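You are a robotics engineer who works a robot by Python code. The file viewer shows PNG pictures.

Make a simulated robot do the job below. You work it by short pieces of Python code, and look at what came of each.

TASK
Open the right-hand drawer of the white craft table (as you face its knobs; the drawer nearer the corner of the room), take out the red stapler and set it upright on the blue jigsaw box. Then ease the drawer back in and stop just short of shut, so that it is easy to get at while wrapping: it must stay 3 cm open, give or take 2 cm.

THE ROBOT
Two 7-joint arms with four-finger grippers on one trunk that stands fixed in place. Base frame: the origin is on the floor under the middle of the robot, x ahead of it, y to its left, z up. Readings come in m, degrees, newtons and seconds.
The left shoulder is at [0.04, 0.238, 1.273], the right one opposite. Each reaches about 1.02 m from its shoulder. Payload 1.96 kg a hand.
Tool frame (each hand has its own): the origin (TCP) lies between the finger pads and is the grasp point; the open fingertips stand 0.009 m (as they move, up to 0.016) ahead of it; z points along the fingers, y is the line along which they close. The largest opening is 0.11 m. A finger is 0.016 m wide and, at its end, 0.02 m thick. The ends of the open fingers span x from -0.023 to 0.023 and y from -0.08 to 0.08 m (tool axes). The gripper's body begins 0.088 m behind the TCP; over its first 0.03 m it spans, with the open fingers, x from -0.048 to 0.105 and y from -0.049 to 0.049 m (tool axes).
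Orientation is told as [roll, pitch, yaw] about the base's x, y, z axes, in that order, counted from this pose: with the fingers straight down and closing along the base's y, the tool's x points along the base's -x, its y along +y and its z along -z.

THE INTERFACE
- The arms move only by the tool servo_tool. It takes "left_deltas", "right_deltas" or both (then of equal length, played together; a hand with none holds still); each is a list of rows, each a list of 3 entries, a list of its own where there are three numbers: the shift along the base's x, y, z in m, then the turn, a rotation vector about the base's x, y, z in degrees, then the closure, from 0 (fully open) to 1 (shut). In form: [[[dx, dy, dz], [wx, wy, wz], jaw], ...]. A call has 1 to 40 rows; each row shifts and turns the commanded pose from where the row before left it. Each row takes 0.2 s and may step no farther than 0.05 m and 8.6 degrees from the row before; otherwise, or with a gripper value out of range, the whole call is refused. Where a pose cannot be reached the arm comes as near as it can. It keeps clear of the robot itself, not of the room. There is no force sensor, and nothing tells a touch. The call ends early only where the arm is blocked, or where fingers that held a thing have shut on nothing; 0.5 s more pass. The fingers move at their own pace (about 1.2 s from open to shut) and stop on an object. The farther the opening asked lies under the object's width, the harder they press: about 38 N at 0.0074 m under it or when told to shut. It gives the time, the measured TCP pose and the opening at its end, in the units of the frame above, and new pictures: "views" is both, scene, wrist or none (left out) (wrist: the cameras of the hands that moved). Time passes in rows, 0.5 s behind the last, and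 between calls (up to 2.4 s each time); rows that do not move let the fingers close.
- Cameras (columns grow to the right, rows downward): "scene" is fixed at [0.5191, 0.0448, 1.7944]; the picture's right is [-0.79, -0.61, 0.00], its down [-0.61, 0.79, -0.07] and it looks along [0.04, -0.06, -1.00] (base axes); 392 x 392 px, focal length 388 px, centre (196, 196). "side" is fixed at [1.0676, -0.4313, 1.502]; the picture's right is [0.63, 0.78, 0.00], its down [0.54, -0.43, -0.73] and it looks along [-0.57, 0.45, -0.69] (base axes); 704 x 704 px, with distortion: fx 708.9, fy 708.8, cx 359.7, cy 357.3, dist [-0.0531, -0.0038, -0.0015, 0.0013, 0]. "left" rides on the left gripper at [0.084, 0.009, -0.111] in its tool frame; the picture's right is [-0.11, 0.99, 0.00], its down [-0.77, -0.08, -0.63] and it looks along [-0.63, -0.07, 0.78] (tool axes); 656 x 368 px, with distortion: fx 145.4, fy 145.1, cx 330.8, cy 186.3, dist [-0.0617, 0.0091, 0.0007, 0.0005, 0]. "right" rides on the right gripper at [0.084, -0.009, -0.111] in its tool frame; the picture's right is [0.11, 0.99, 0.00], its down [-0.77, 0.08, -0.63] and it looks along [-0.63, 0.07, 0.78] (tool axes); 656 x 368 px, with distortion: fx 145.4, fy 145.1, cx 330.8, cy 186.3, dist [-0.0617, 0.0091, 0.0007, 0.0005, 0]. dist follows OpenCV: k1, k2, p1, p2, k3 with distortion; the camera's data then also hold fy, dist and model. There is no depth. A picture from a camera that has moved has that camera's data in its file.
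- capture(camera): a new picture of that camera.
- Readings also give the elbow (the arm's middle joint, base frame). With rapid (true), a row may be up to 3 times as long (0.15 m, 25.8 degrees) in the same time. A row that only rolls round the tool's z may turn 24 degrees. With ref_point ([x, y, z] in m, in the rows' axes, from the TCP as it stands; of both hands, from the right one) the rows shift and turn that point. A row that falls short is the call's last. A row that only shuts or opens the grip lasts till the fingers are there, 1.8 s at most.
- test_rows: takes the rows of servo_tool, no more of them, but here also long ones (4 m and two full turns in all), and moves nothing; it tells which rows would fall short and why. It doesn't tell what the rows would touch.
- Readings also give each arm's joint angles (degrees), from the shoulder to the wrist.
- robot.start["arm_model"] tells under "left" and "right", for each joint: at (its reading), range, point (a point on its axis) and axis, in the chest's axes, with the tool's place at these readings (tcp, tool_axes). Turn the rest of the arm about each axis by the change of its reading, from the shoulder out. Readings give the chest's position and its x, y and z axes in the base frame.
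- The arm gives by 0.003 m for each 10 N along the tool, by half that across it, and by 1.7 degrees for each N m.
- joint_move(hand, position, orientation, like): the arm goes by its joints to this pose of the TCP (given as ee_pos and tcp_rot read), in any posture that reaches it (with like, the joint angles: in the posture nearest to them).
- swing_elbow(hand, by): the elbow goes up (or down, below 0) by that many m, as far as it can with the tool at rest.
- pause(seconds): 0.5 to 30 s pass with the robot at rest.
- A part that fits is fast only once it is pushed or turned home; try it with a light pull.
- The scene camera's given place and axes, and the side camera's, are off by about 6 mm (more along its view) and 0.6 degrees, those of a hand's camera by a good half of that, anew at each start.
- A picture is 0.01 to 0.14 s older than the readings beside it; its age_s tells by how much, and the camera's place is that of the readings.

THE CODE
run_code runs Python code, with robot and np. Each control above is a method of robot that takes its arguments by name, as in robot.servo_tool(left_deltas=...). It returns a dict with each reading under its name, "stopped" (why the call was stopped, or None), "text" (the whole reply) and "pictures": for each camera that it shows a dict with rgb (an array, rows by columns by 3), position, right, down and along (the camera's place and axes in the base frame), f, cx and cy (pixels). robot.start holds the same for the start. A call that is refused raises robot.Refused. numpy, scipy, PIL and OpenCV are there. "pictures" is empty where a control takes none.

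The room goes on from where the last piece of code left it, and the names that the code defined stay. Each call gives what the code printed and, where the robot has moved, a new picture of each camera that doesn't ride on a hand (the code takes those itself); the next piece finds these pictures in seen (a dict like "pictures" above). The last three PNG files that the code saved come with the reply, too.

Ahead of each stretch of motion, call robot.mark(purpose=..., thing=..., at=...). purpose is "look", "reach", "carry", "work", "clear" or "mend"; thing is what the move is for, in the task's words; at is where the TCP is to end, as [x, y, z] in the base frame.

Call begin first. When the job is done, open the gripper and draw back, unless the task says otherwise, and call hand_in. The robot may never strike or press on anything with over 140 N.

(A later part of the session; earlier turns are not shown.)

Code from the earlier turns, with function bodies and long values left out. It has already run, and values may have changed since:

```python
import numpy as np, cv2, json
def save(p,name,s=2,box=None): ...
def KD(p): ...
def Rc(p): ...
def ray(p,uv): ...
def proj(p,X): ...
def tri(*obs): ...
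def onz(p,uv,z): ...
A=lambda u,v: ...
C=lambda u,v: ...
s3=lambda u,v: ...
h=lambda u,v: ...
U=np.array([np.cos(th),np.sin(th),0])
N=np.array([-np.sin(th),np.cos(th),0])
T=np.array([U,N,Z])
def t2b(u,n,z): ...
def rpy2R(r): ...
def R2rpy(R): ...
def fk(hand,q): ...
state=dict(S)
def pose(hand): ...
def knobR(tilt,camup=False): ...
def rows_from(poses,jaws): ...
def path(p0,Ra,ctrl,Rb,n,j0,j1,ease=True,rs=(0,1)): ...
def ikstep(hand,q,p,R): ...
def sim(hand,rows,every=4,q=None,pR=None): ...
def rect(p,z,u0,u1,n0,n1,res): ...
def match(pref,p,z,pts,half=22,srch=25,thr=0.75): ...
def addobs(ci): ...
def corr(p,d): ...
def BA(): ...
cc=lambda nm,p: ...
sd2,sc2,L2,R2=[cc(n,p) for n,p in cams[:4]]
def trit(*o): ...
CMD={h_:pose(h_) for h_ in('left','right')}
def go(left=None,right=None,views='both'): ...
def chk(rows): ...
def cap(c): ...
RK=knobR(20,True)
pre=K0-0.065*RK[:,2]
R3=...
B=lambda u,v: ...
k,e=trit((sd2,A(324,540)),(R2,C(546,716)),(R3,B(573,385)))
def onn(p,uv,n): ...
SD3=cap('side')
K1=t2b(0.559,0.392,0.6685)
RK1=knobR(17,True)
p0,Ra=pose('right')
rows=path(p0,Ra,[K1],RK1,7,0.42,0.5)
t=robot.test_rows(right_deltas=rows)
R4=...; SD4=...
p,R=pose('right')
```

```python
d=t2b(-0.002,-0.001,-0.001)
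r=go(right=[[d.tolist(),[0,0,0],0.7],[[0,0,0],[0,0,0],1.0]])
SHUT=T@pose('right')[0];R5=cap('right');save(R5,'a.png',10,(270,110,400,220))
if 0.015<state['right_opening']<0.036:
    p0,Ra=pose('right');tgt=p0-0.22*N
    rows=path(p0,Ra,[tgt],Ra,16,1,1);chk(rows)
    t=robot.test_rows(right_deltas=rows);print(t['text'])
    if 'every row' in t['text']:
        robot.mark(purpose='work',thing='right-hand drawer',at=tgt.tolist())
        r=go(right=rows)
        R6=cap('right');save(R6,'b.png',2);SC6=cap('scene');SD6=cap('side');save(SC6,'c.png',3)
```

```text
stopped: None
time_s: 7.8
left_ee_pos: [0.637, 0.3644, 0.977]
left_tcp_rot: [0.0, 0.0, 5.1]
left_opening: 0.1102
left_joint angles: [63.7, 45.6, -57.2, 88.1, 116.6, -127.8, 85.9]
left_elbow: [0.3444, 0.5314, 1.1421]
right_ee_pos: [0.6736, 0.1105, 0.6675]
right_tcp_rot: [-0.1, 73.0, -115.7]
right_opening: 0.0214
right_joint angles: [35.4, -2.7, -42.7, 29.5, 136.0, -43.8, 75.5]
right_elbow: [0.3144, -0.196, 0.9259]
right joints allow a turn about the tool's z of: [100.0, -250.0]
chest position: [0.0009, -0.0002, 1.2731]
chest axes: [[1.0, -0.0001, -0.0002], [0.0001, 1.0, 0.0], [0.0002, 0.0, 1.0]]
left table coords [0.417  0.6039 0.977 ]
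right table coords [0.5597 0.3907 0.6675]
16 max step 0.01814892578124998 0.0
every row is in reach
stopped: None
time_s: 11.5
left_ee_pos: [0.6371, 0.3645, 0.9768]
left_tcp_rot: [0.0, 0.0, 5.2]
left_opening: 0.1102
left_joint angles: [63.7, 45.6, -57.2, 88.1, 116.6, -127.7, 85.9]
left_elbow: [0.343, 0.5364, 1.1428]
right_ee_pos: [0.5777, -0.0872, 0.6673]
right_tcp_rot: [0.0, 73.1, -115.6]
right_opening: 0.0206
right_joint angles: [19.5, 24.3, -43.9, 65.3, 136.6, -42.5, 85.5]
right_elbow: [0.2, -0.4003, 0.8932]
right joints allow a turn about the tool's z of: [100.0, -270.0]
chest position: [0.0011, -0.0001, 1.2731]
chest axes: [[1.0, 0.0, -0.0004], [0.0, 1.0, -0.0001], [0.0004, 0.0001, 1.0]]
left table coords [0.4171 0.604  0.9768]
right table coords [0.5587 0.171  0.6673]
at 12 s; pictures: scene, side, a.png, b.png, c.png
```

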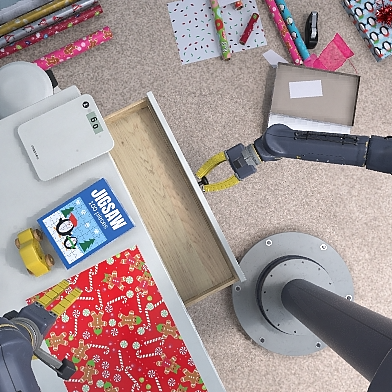

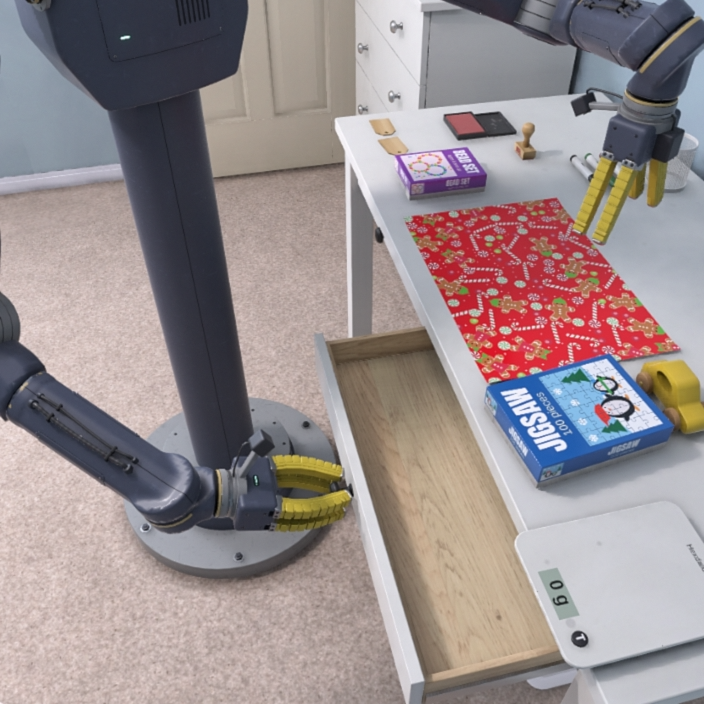

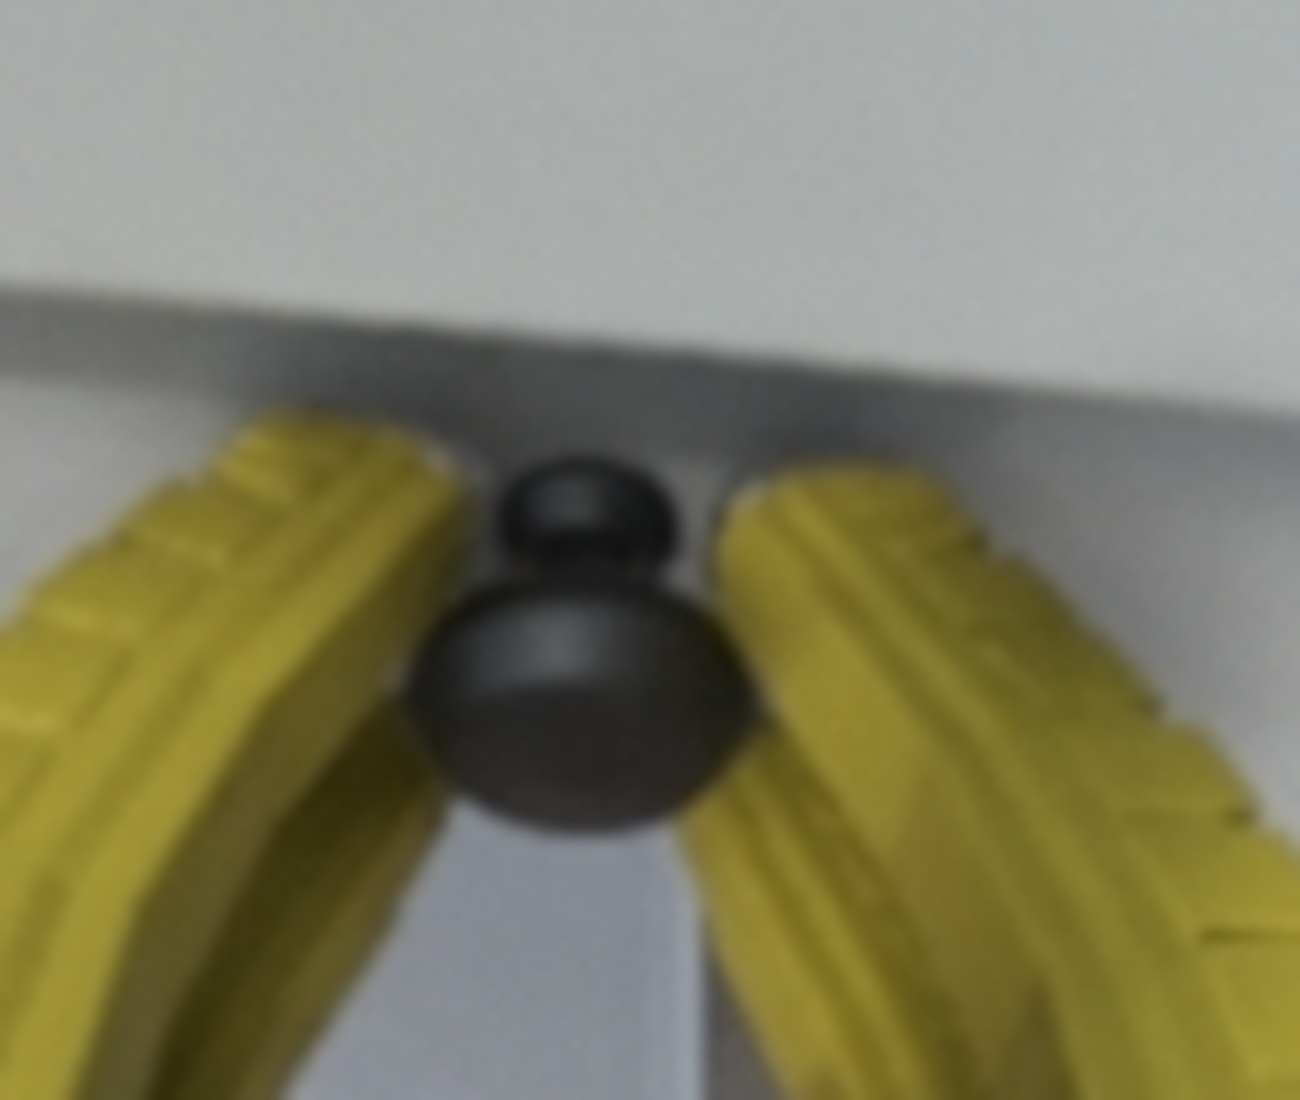

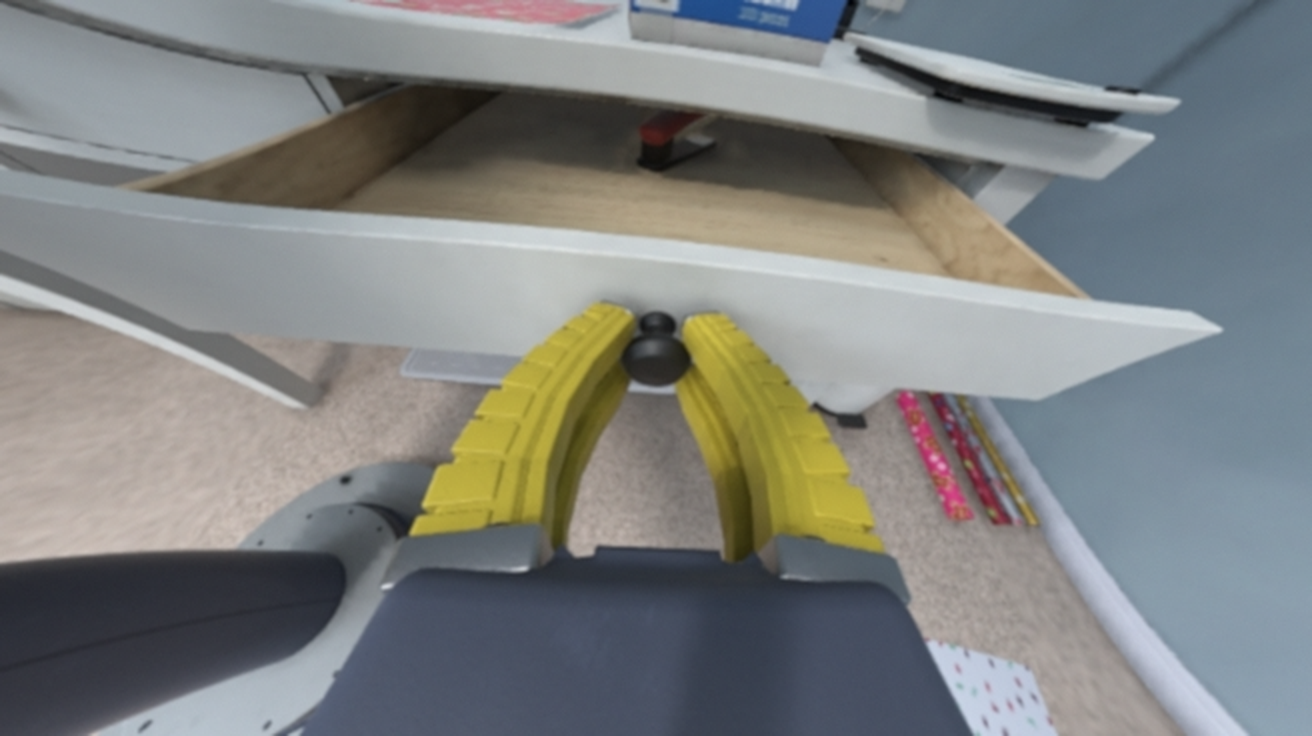

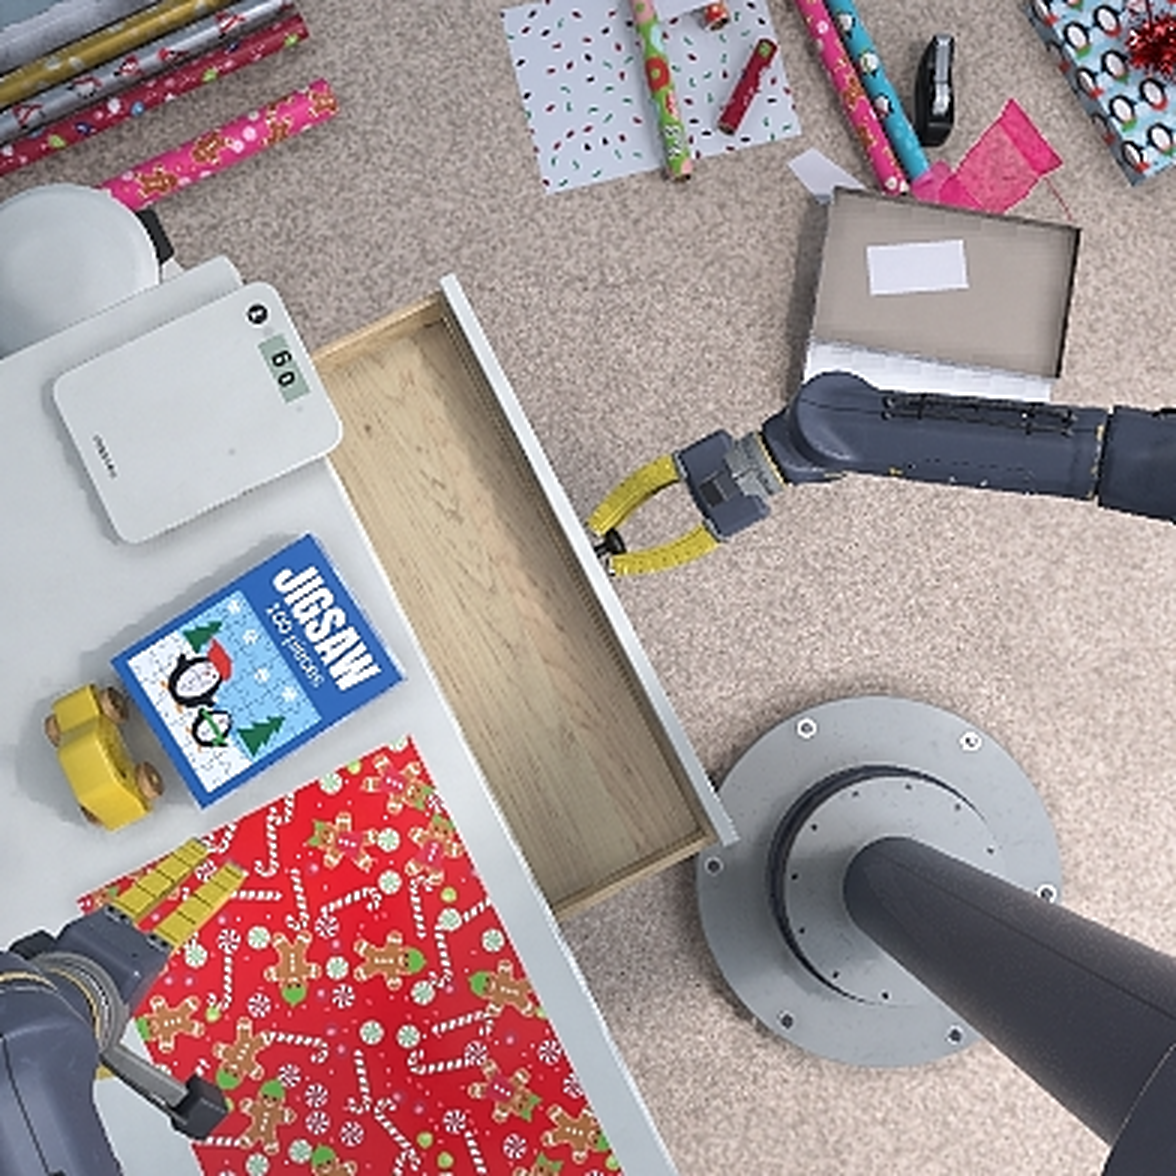

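```python
save(R6,'a.png',16,(300,35,380,100));save(SD6,'b.png',4,(300,310,600,704))
print('floor corner',trit((SC6,s3(437,322)),(SD6,(428,672))))
print('front top',trit((SC6,s3(453,274)),(R6,h(1224,329))),trit((SC6,s3(738,838)),(SD6,(314.5,334))))
for z in(0.625,0.635,0.645):print(z,T@onz(R6,h(650,168),z),T@onz(R6,h(716,146),z),T@onz(R6,h(690,136),z),'walls',T@onz(R6,h(335,208),z),T@onz(R6,h(500,95),z),T@onz(R6,h(950,275),z),T@onz(R6,h(830,140),z))
print('table back',T@onz(L2,h(1100,248),0.749),T@onz(L2,h(890,412),0.749))
```

```text
floor corner (array([0.8348, 0.2291, 0.6617]), array([0.0025, 0.0025]))
front top (array([0.8551, 0.1991, 0.7072]), array([0.0005, 0.0005])) (array([0.2611, 0.1984, 0.7049]), array([0.0003, 0.0003]))
0.625 [0.5399 0.5126 0.625 ] [0.6362 0.6305 0.625 ] [0.5962 0.6609 0.625 ] walls [0.2447 0.357  0.625 ] [0.2527 0.7746 0.625 ] [0.8754 0.3569 0.625 ] [0.8732 0.7704 0.625 ]
0.635 [0.5406 0.4854 0.635 ] [0.6308 0.5956 0.635 ] [0.5934 0.6241 0.635 ] walls [0.2646 0.3399 0.635 ] [0.2721 0.7305 0.635 ] [0.8545 0.3398 0.635 ] [0.8524 0.7265 0.635 ]
0.645 [0.5414 0.4582 0.645 ] [0.6253 0.5608 0.645 ] [0.5905 0.5873 0.645 ] walls [0.2845 0.3228 0.645 ] [0.2914 0.6863 0.645 ] [0.8335 0.3227 0.645 ] [0.8316 0.6826 0.645 ]
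table back [0.191  1.0872 0.749 ] [0.5042 1.0903 0.749 ]
at 12 s; pictures: a.png, b.png
```

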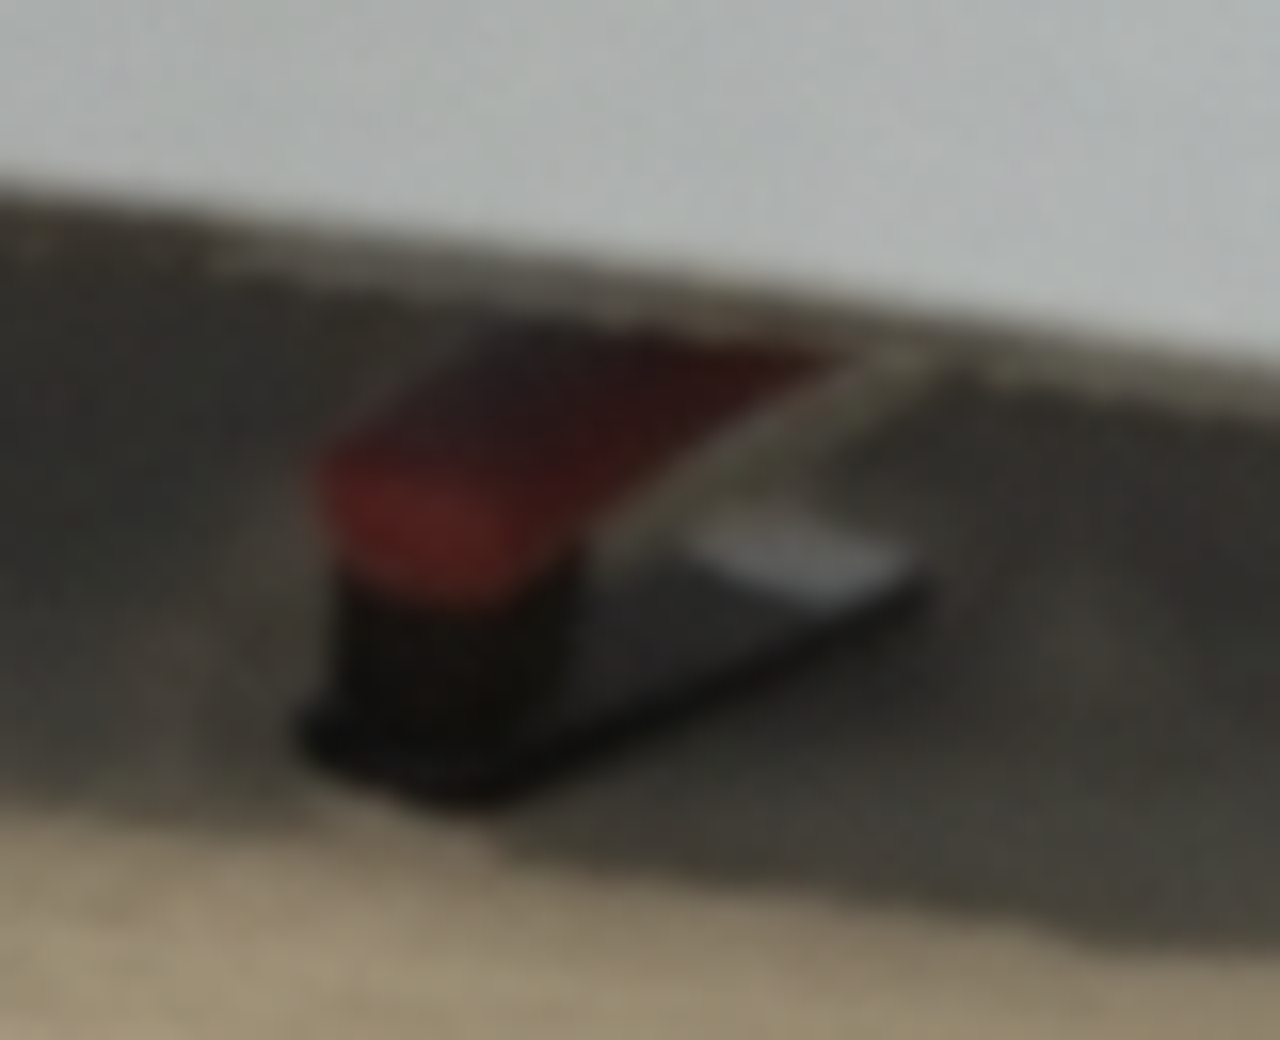

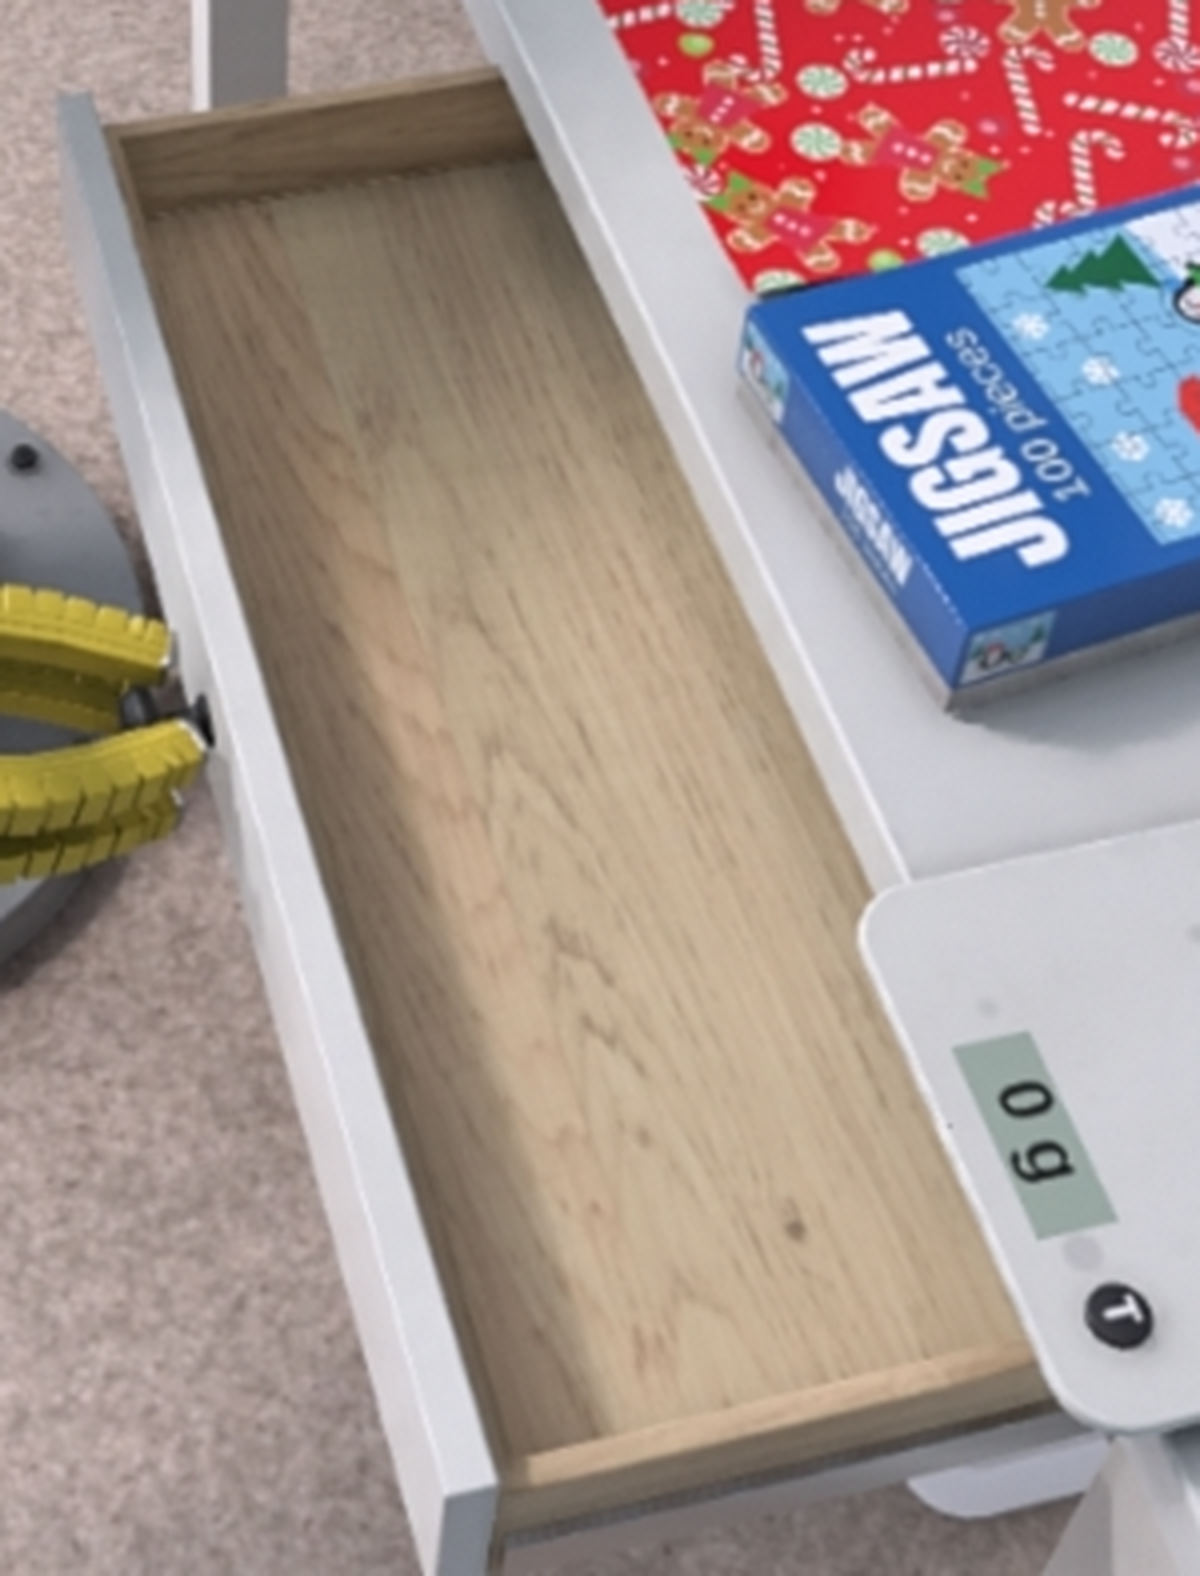

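```python
print('knot',trit((SC6,s3(367,428)),(SD6,(300+795/4,310+1228/4))))
p0,Ra=pose('right')
print(robot.test_rows(right_deltas=path(p0,Ra,[p0-0.25*N],Ra,16,1,1))['text'])
tgt=p0-0.14*N
rows=path(p0,Ra,[tgt],Ra,14,1,1);chk(rows)
robot.mark(purpose='work',thing='right-hand drawer',at=tgt.tolist())
r=go(right=rows)
R7=cap('right');save(R7,'b.png',2);SC7=cap('scene');SD7=cap('side');save(SC7,'c.png',3);save(R7,'a.png',10,(270,20,400,110))
```

```text
knot (array([0.7775, 0.341 , 0.6363]), array([0.0006, 0.0006]))
every row is in reach
14 max step 0.013183673469387775 0.0
stopped: None
time_s: 14.6
left_ee_pos: [0.637, 0.3644, 0.977]
left_tcp_rot: [0.0, 0.0, 5.1]
left_opening: 0.1102
left_joint angles: [63.7, 45.6, -57.2, 88.1, 116.6, -127.7, 85.8]
left_elbow: [0.343, 0.5364, 1.1428]
right_ee_pos: [0.5162, -0.2112, 0.668]
right_tcp_rot: [0.0, 73.1, -115.6]
right_opening: 0.0206
right_joint angles: [10.0, 34.4, -34.8, 70.4, 143.6, -52.9, 84.0]
right_elbow: [0.1305, -0.4706, 0.9086]
right joints allow a turn about the tool's z of: [100.0, -280.0]
chest position: [0.0009, -0.0002, 1.2731]
chest axes: [[1.0, 0.0, -0.0002], [0.0, 1.0, 0.0], [0.0002, 0.0, 1.0]]
left table coords [0.417  0.6039 0.977 ]
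right table coords [0.5568 0.0326 0.668 ]
at 15 s; pictures: scene, side, b.png, c.png, a.png
```

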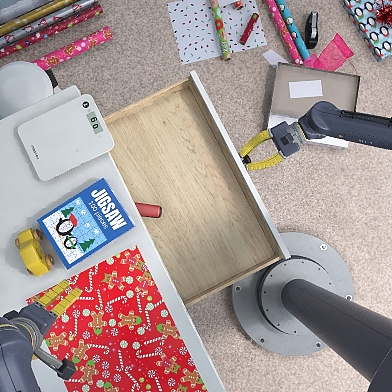

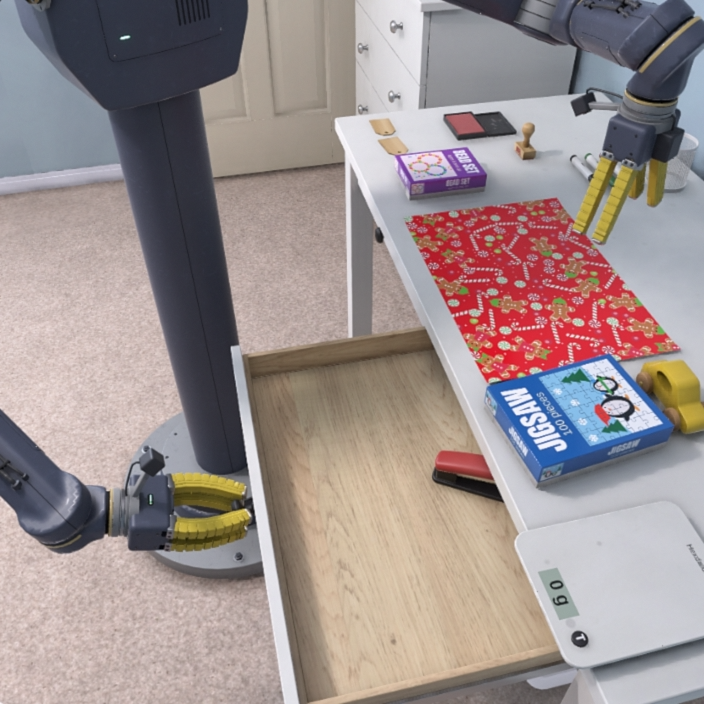

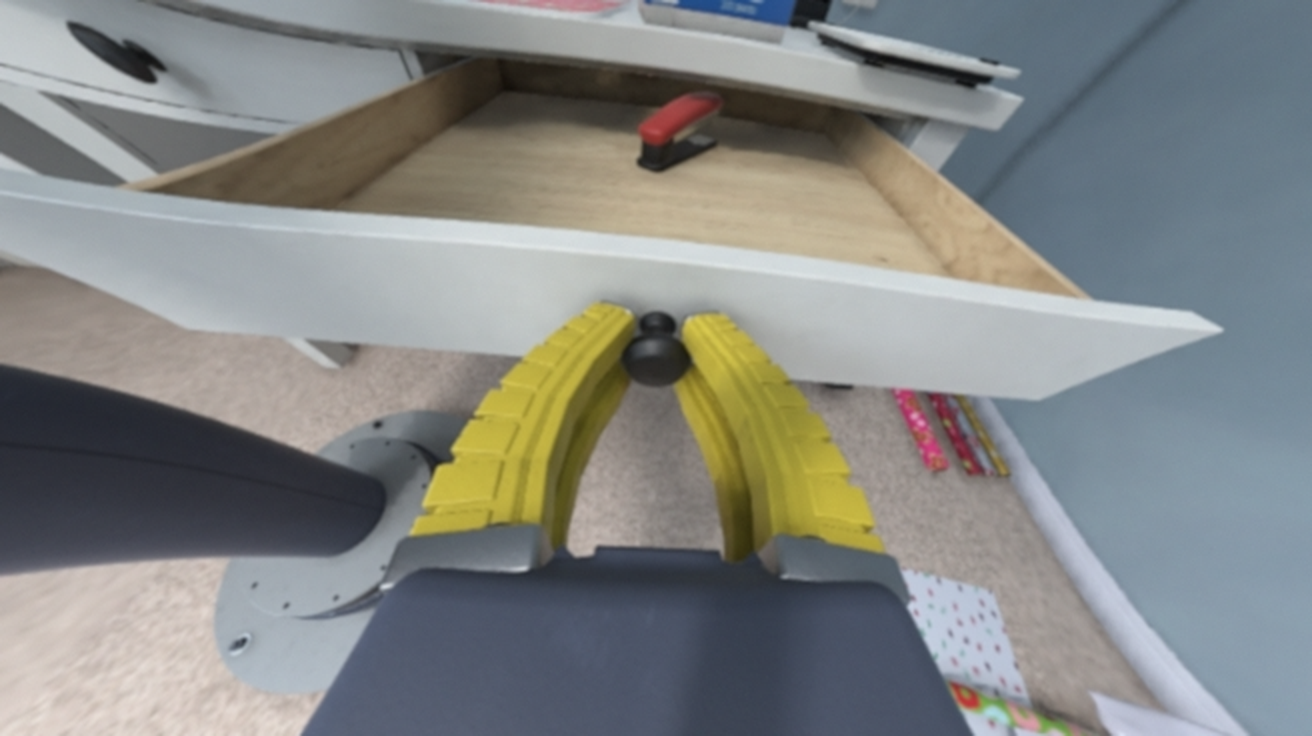

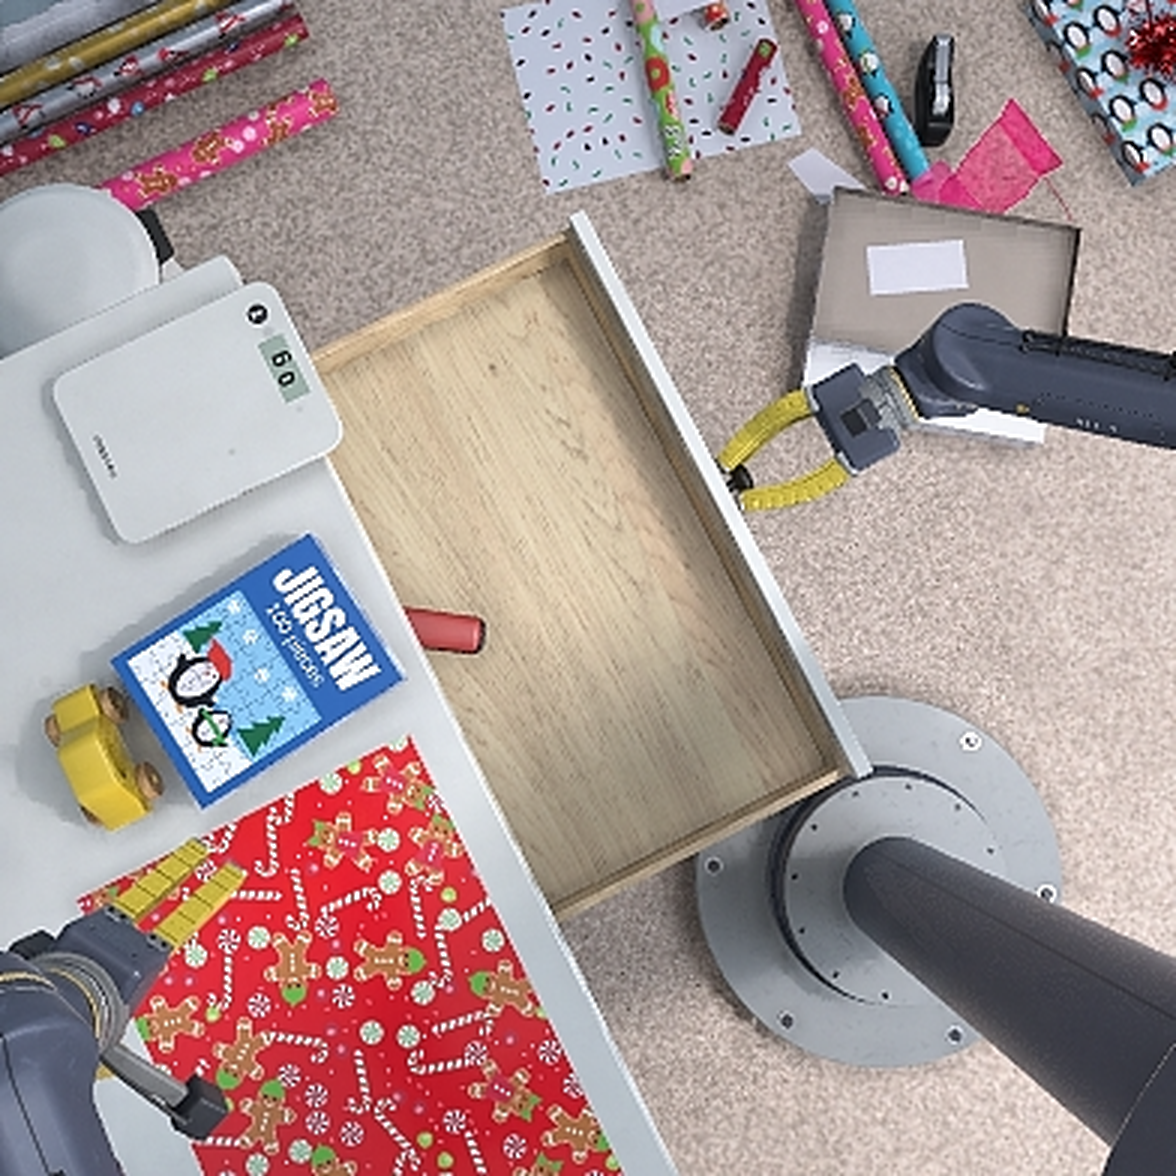

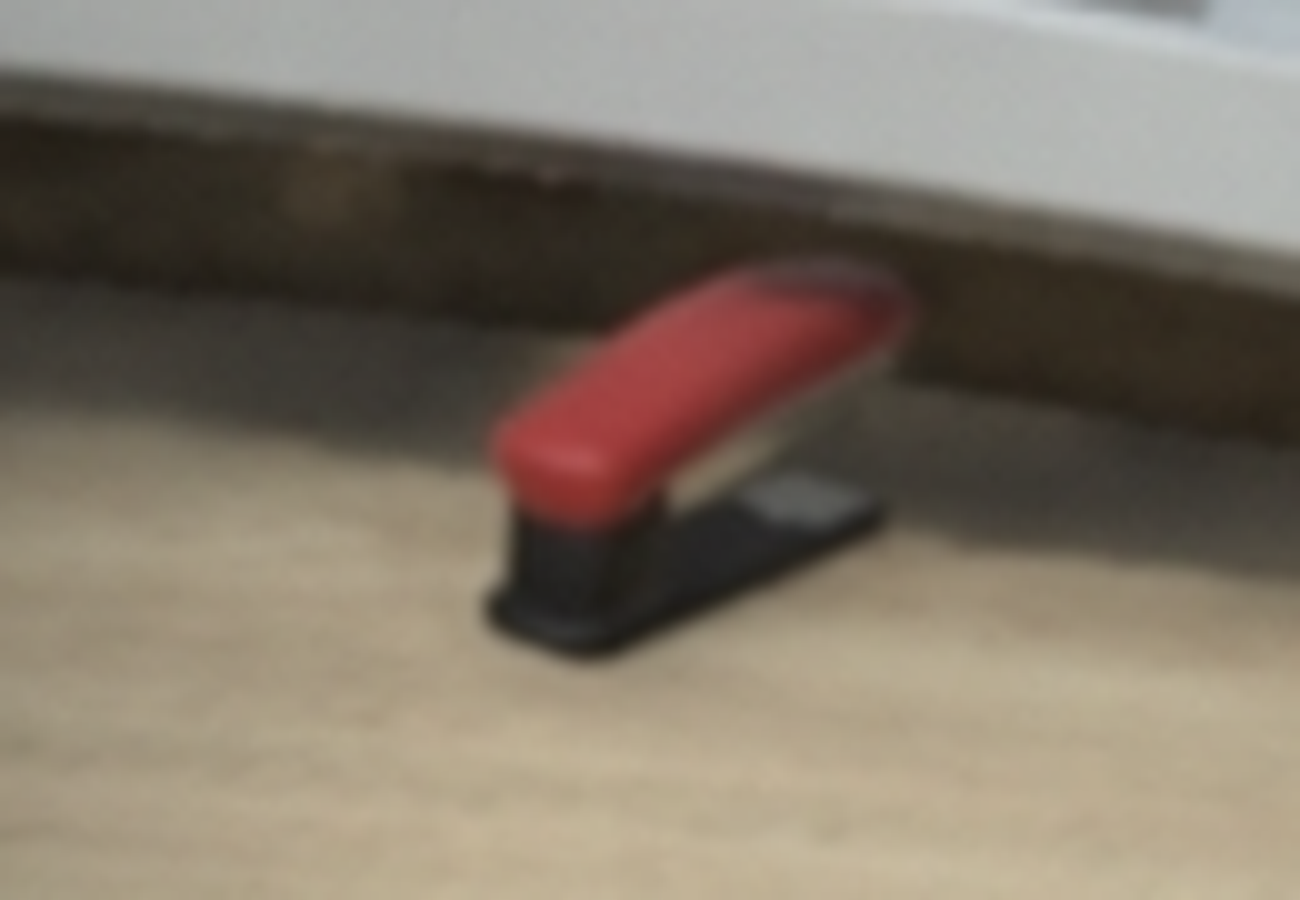

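```python
save(SD7,'a.png',10,(410,420,530,530));save(SC7,'b.png',16,(115,180,185,240))
def shift(pa,pb,z,u,n,dn,half=35):
    a=rect(pa,z,u-half/1000,u+half/1000,n-half/1000,n+half/1000,0.0005);b=rect(pb,z,u-half/1000-.015,u+half/1000+.015,n+dn-half/1000-.015,n+dn+half/1000+.015,0.0005)
    hp=lambda im:(lambda g:g-cv2.GaussianBlur(g,(0,0),12))(im.astype(np.float32).mean(2))
    m=cv2.matchTemplate(hp(b),hp(a),cv2.TM_CCOEFF_NORMED);_,mv,_,(x,y)=cv2.minMaxLoc(m);return round((x-30)*.0005,4),round(dn-(y-30)*.0005,4),round(mv,2)
for u in(0.77,0.68,0.6):print(shift(SD6,SD7,0.638,u,0.32,-0.14),shift(SC6,SC7,0.638,u,0.32,-0.14))
D_=lambda u,v:(270+u/10,20+v/10)
for z in(0.637,0.643):print(z,T@onz(R7,D_(595,660),z),T@onz(R7,D_(487,622),z),T@onz(R7,D_(888,522),z),'back',T@onz(R7,h(503,92),z),T@onz(R7,h(826,133),z))
```

```text
(0.0, -0.14, 0.96) (-0.001, -0.1395, 0.82)
(0.0, -0.1395, 0.96) (-0.001, -0.14, 0.91)
(0.0, -0.1395, 0.96) (-0.0005, -0.1395, 0.95)
0.637 [0.5506 0.3345 0.637 ] [0.524  0.3492 0.637 ] [0.6319 0.4609 0.637 ] back [0.2716 0.6043 0.637 ] [0.8559 0.6264 0.637 ]
0.643 [0.5506 0.3185 0.643 ] [0.5251 0.3326 0.643 ] [0.6285 0.4396 0.643 ] back [0.2833 0.577  0.643 ] [0.843  0.5982 0.643 ]
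at 15 s; pictures: a.png, b.png
```

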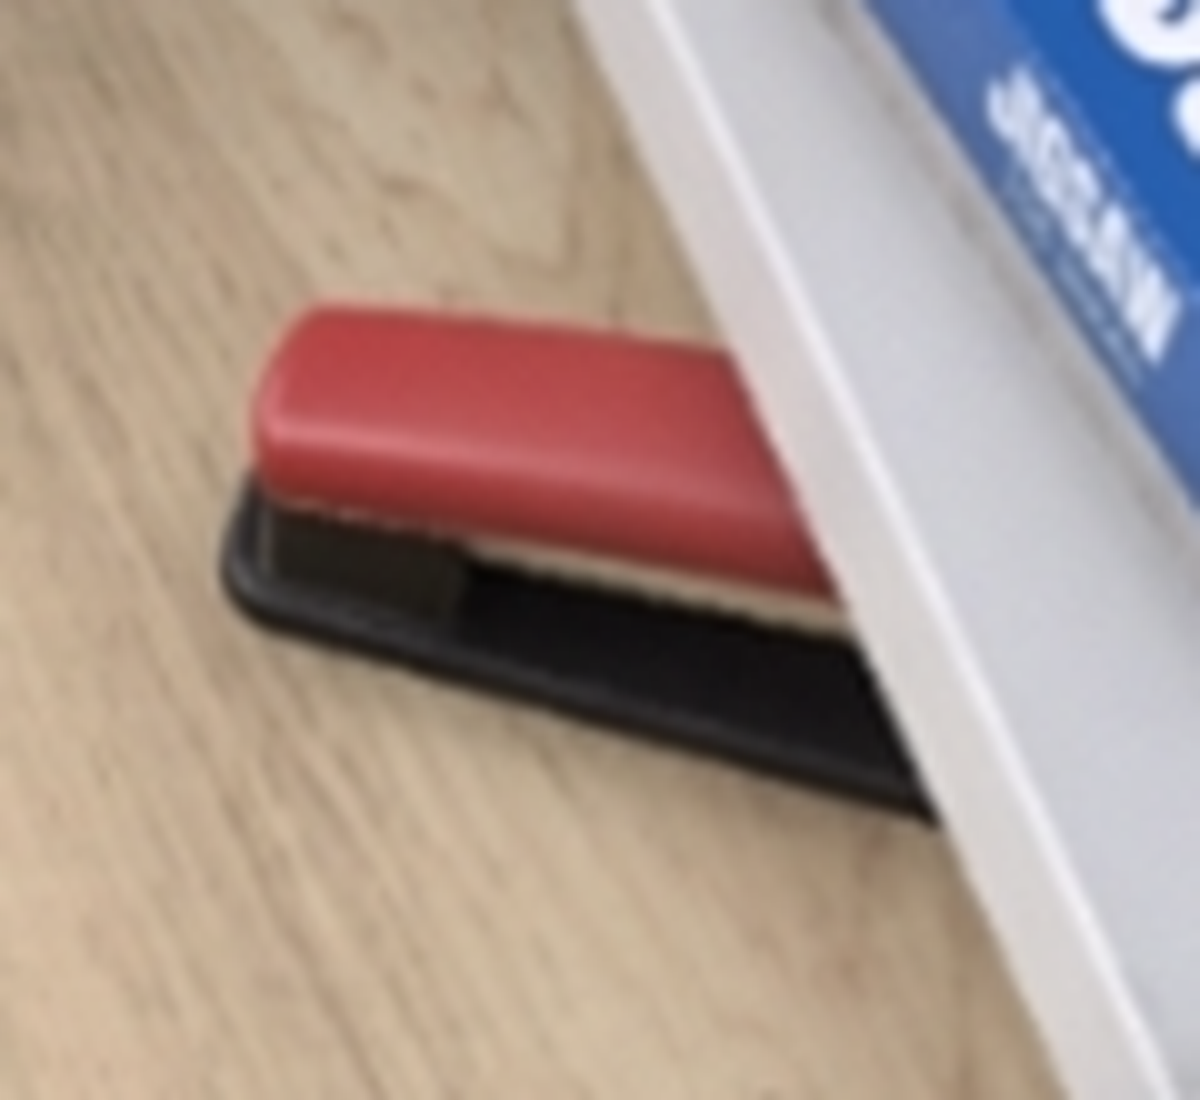

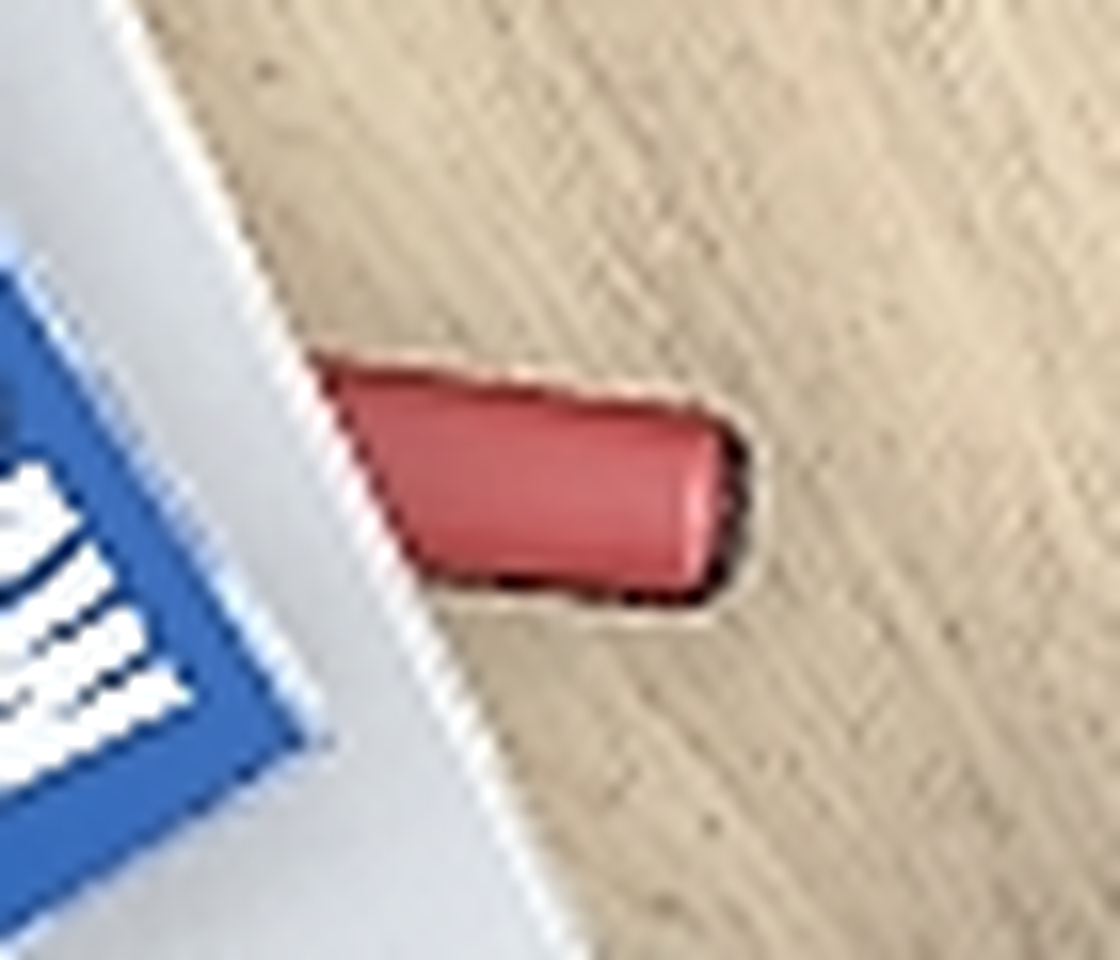

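```python
p0,Ra=pose('right');n0=(T@p0)[1]
robot.mark(purpose='work',thing='right-hand drawer',at=(p0-0.075*N).tolist())
for i in range(3):
    rows=[[(-N*s-U*s*0.01).tolist(),[0,0,0],1.0] for s in(0.006,0.007,0.007,0.005)]
    r=robot.servo_tool(right_deltas=rows);state.update({k:v for k,v in r.items() if k!='pictures'})
    q=T@pose('right')[0];lag=q[1]-(n0-0.025*(i+1));print(r['stopped'],q,lag,state['right_opening'],state['right_tcp_rot'])
    if r['stopped'] or lag>0.003 or abs(state['right_opening']-0.0206)>0.002:break
R8=cap('right');save(R8,'b.png',2);SC8=cap('scene');SD8=cap('side');save(SC8,'c.png',12,(115,165,215,240));save(SD8,'a.png',10,(370,420,510,540))
print(shift(SD7,SD8,0.638,0.7,0.25,q[1]-n0))
```

```text
None [0.5574 0.0081 0.6678] 0.0005682771731461214 0.0206 [-0.1, 73.1, -115.6]
None [ 0.5579 -0.0172  0.6663] 0.0001990454507672032 0.0206 [-0.1, 73.1, -115.6]
None [ 0.5578 -0.0421  0.6691] 0.0002882621973510288 0.0206 [0.0, 73.1, -115.6]
(0.0, np.float64(-0.0752), 0.96)
at 18 s; pictures: scene, side, b.png, c.png, a.png
```

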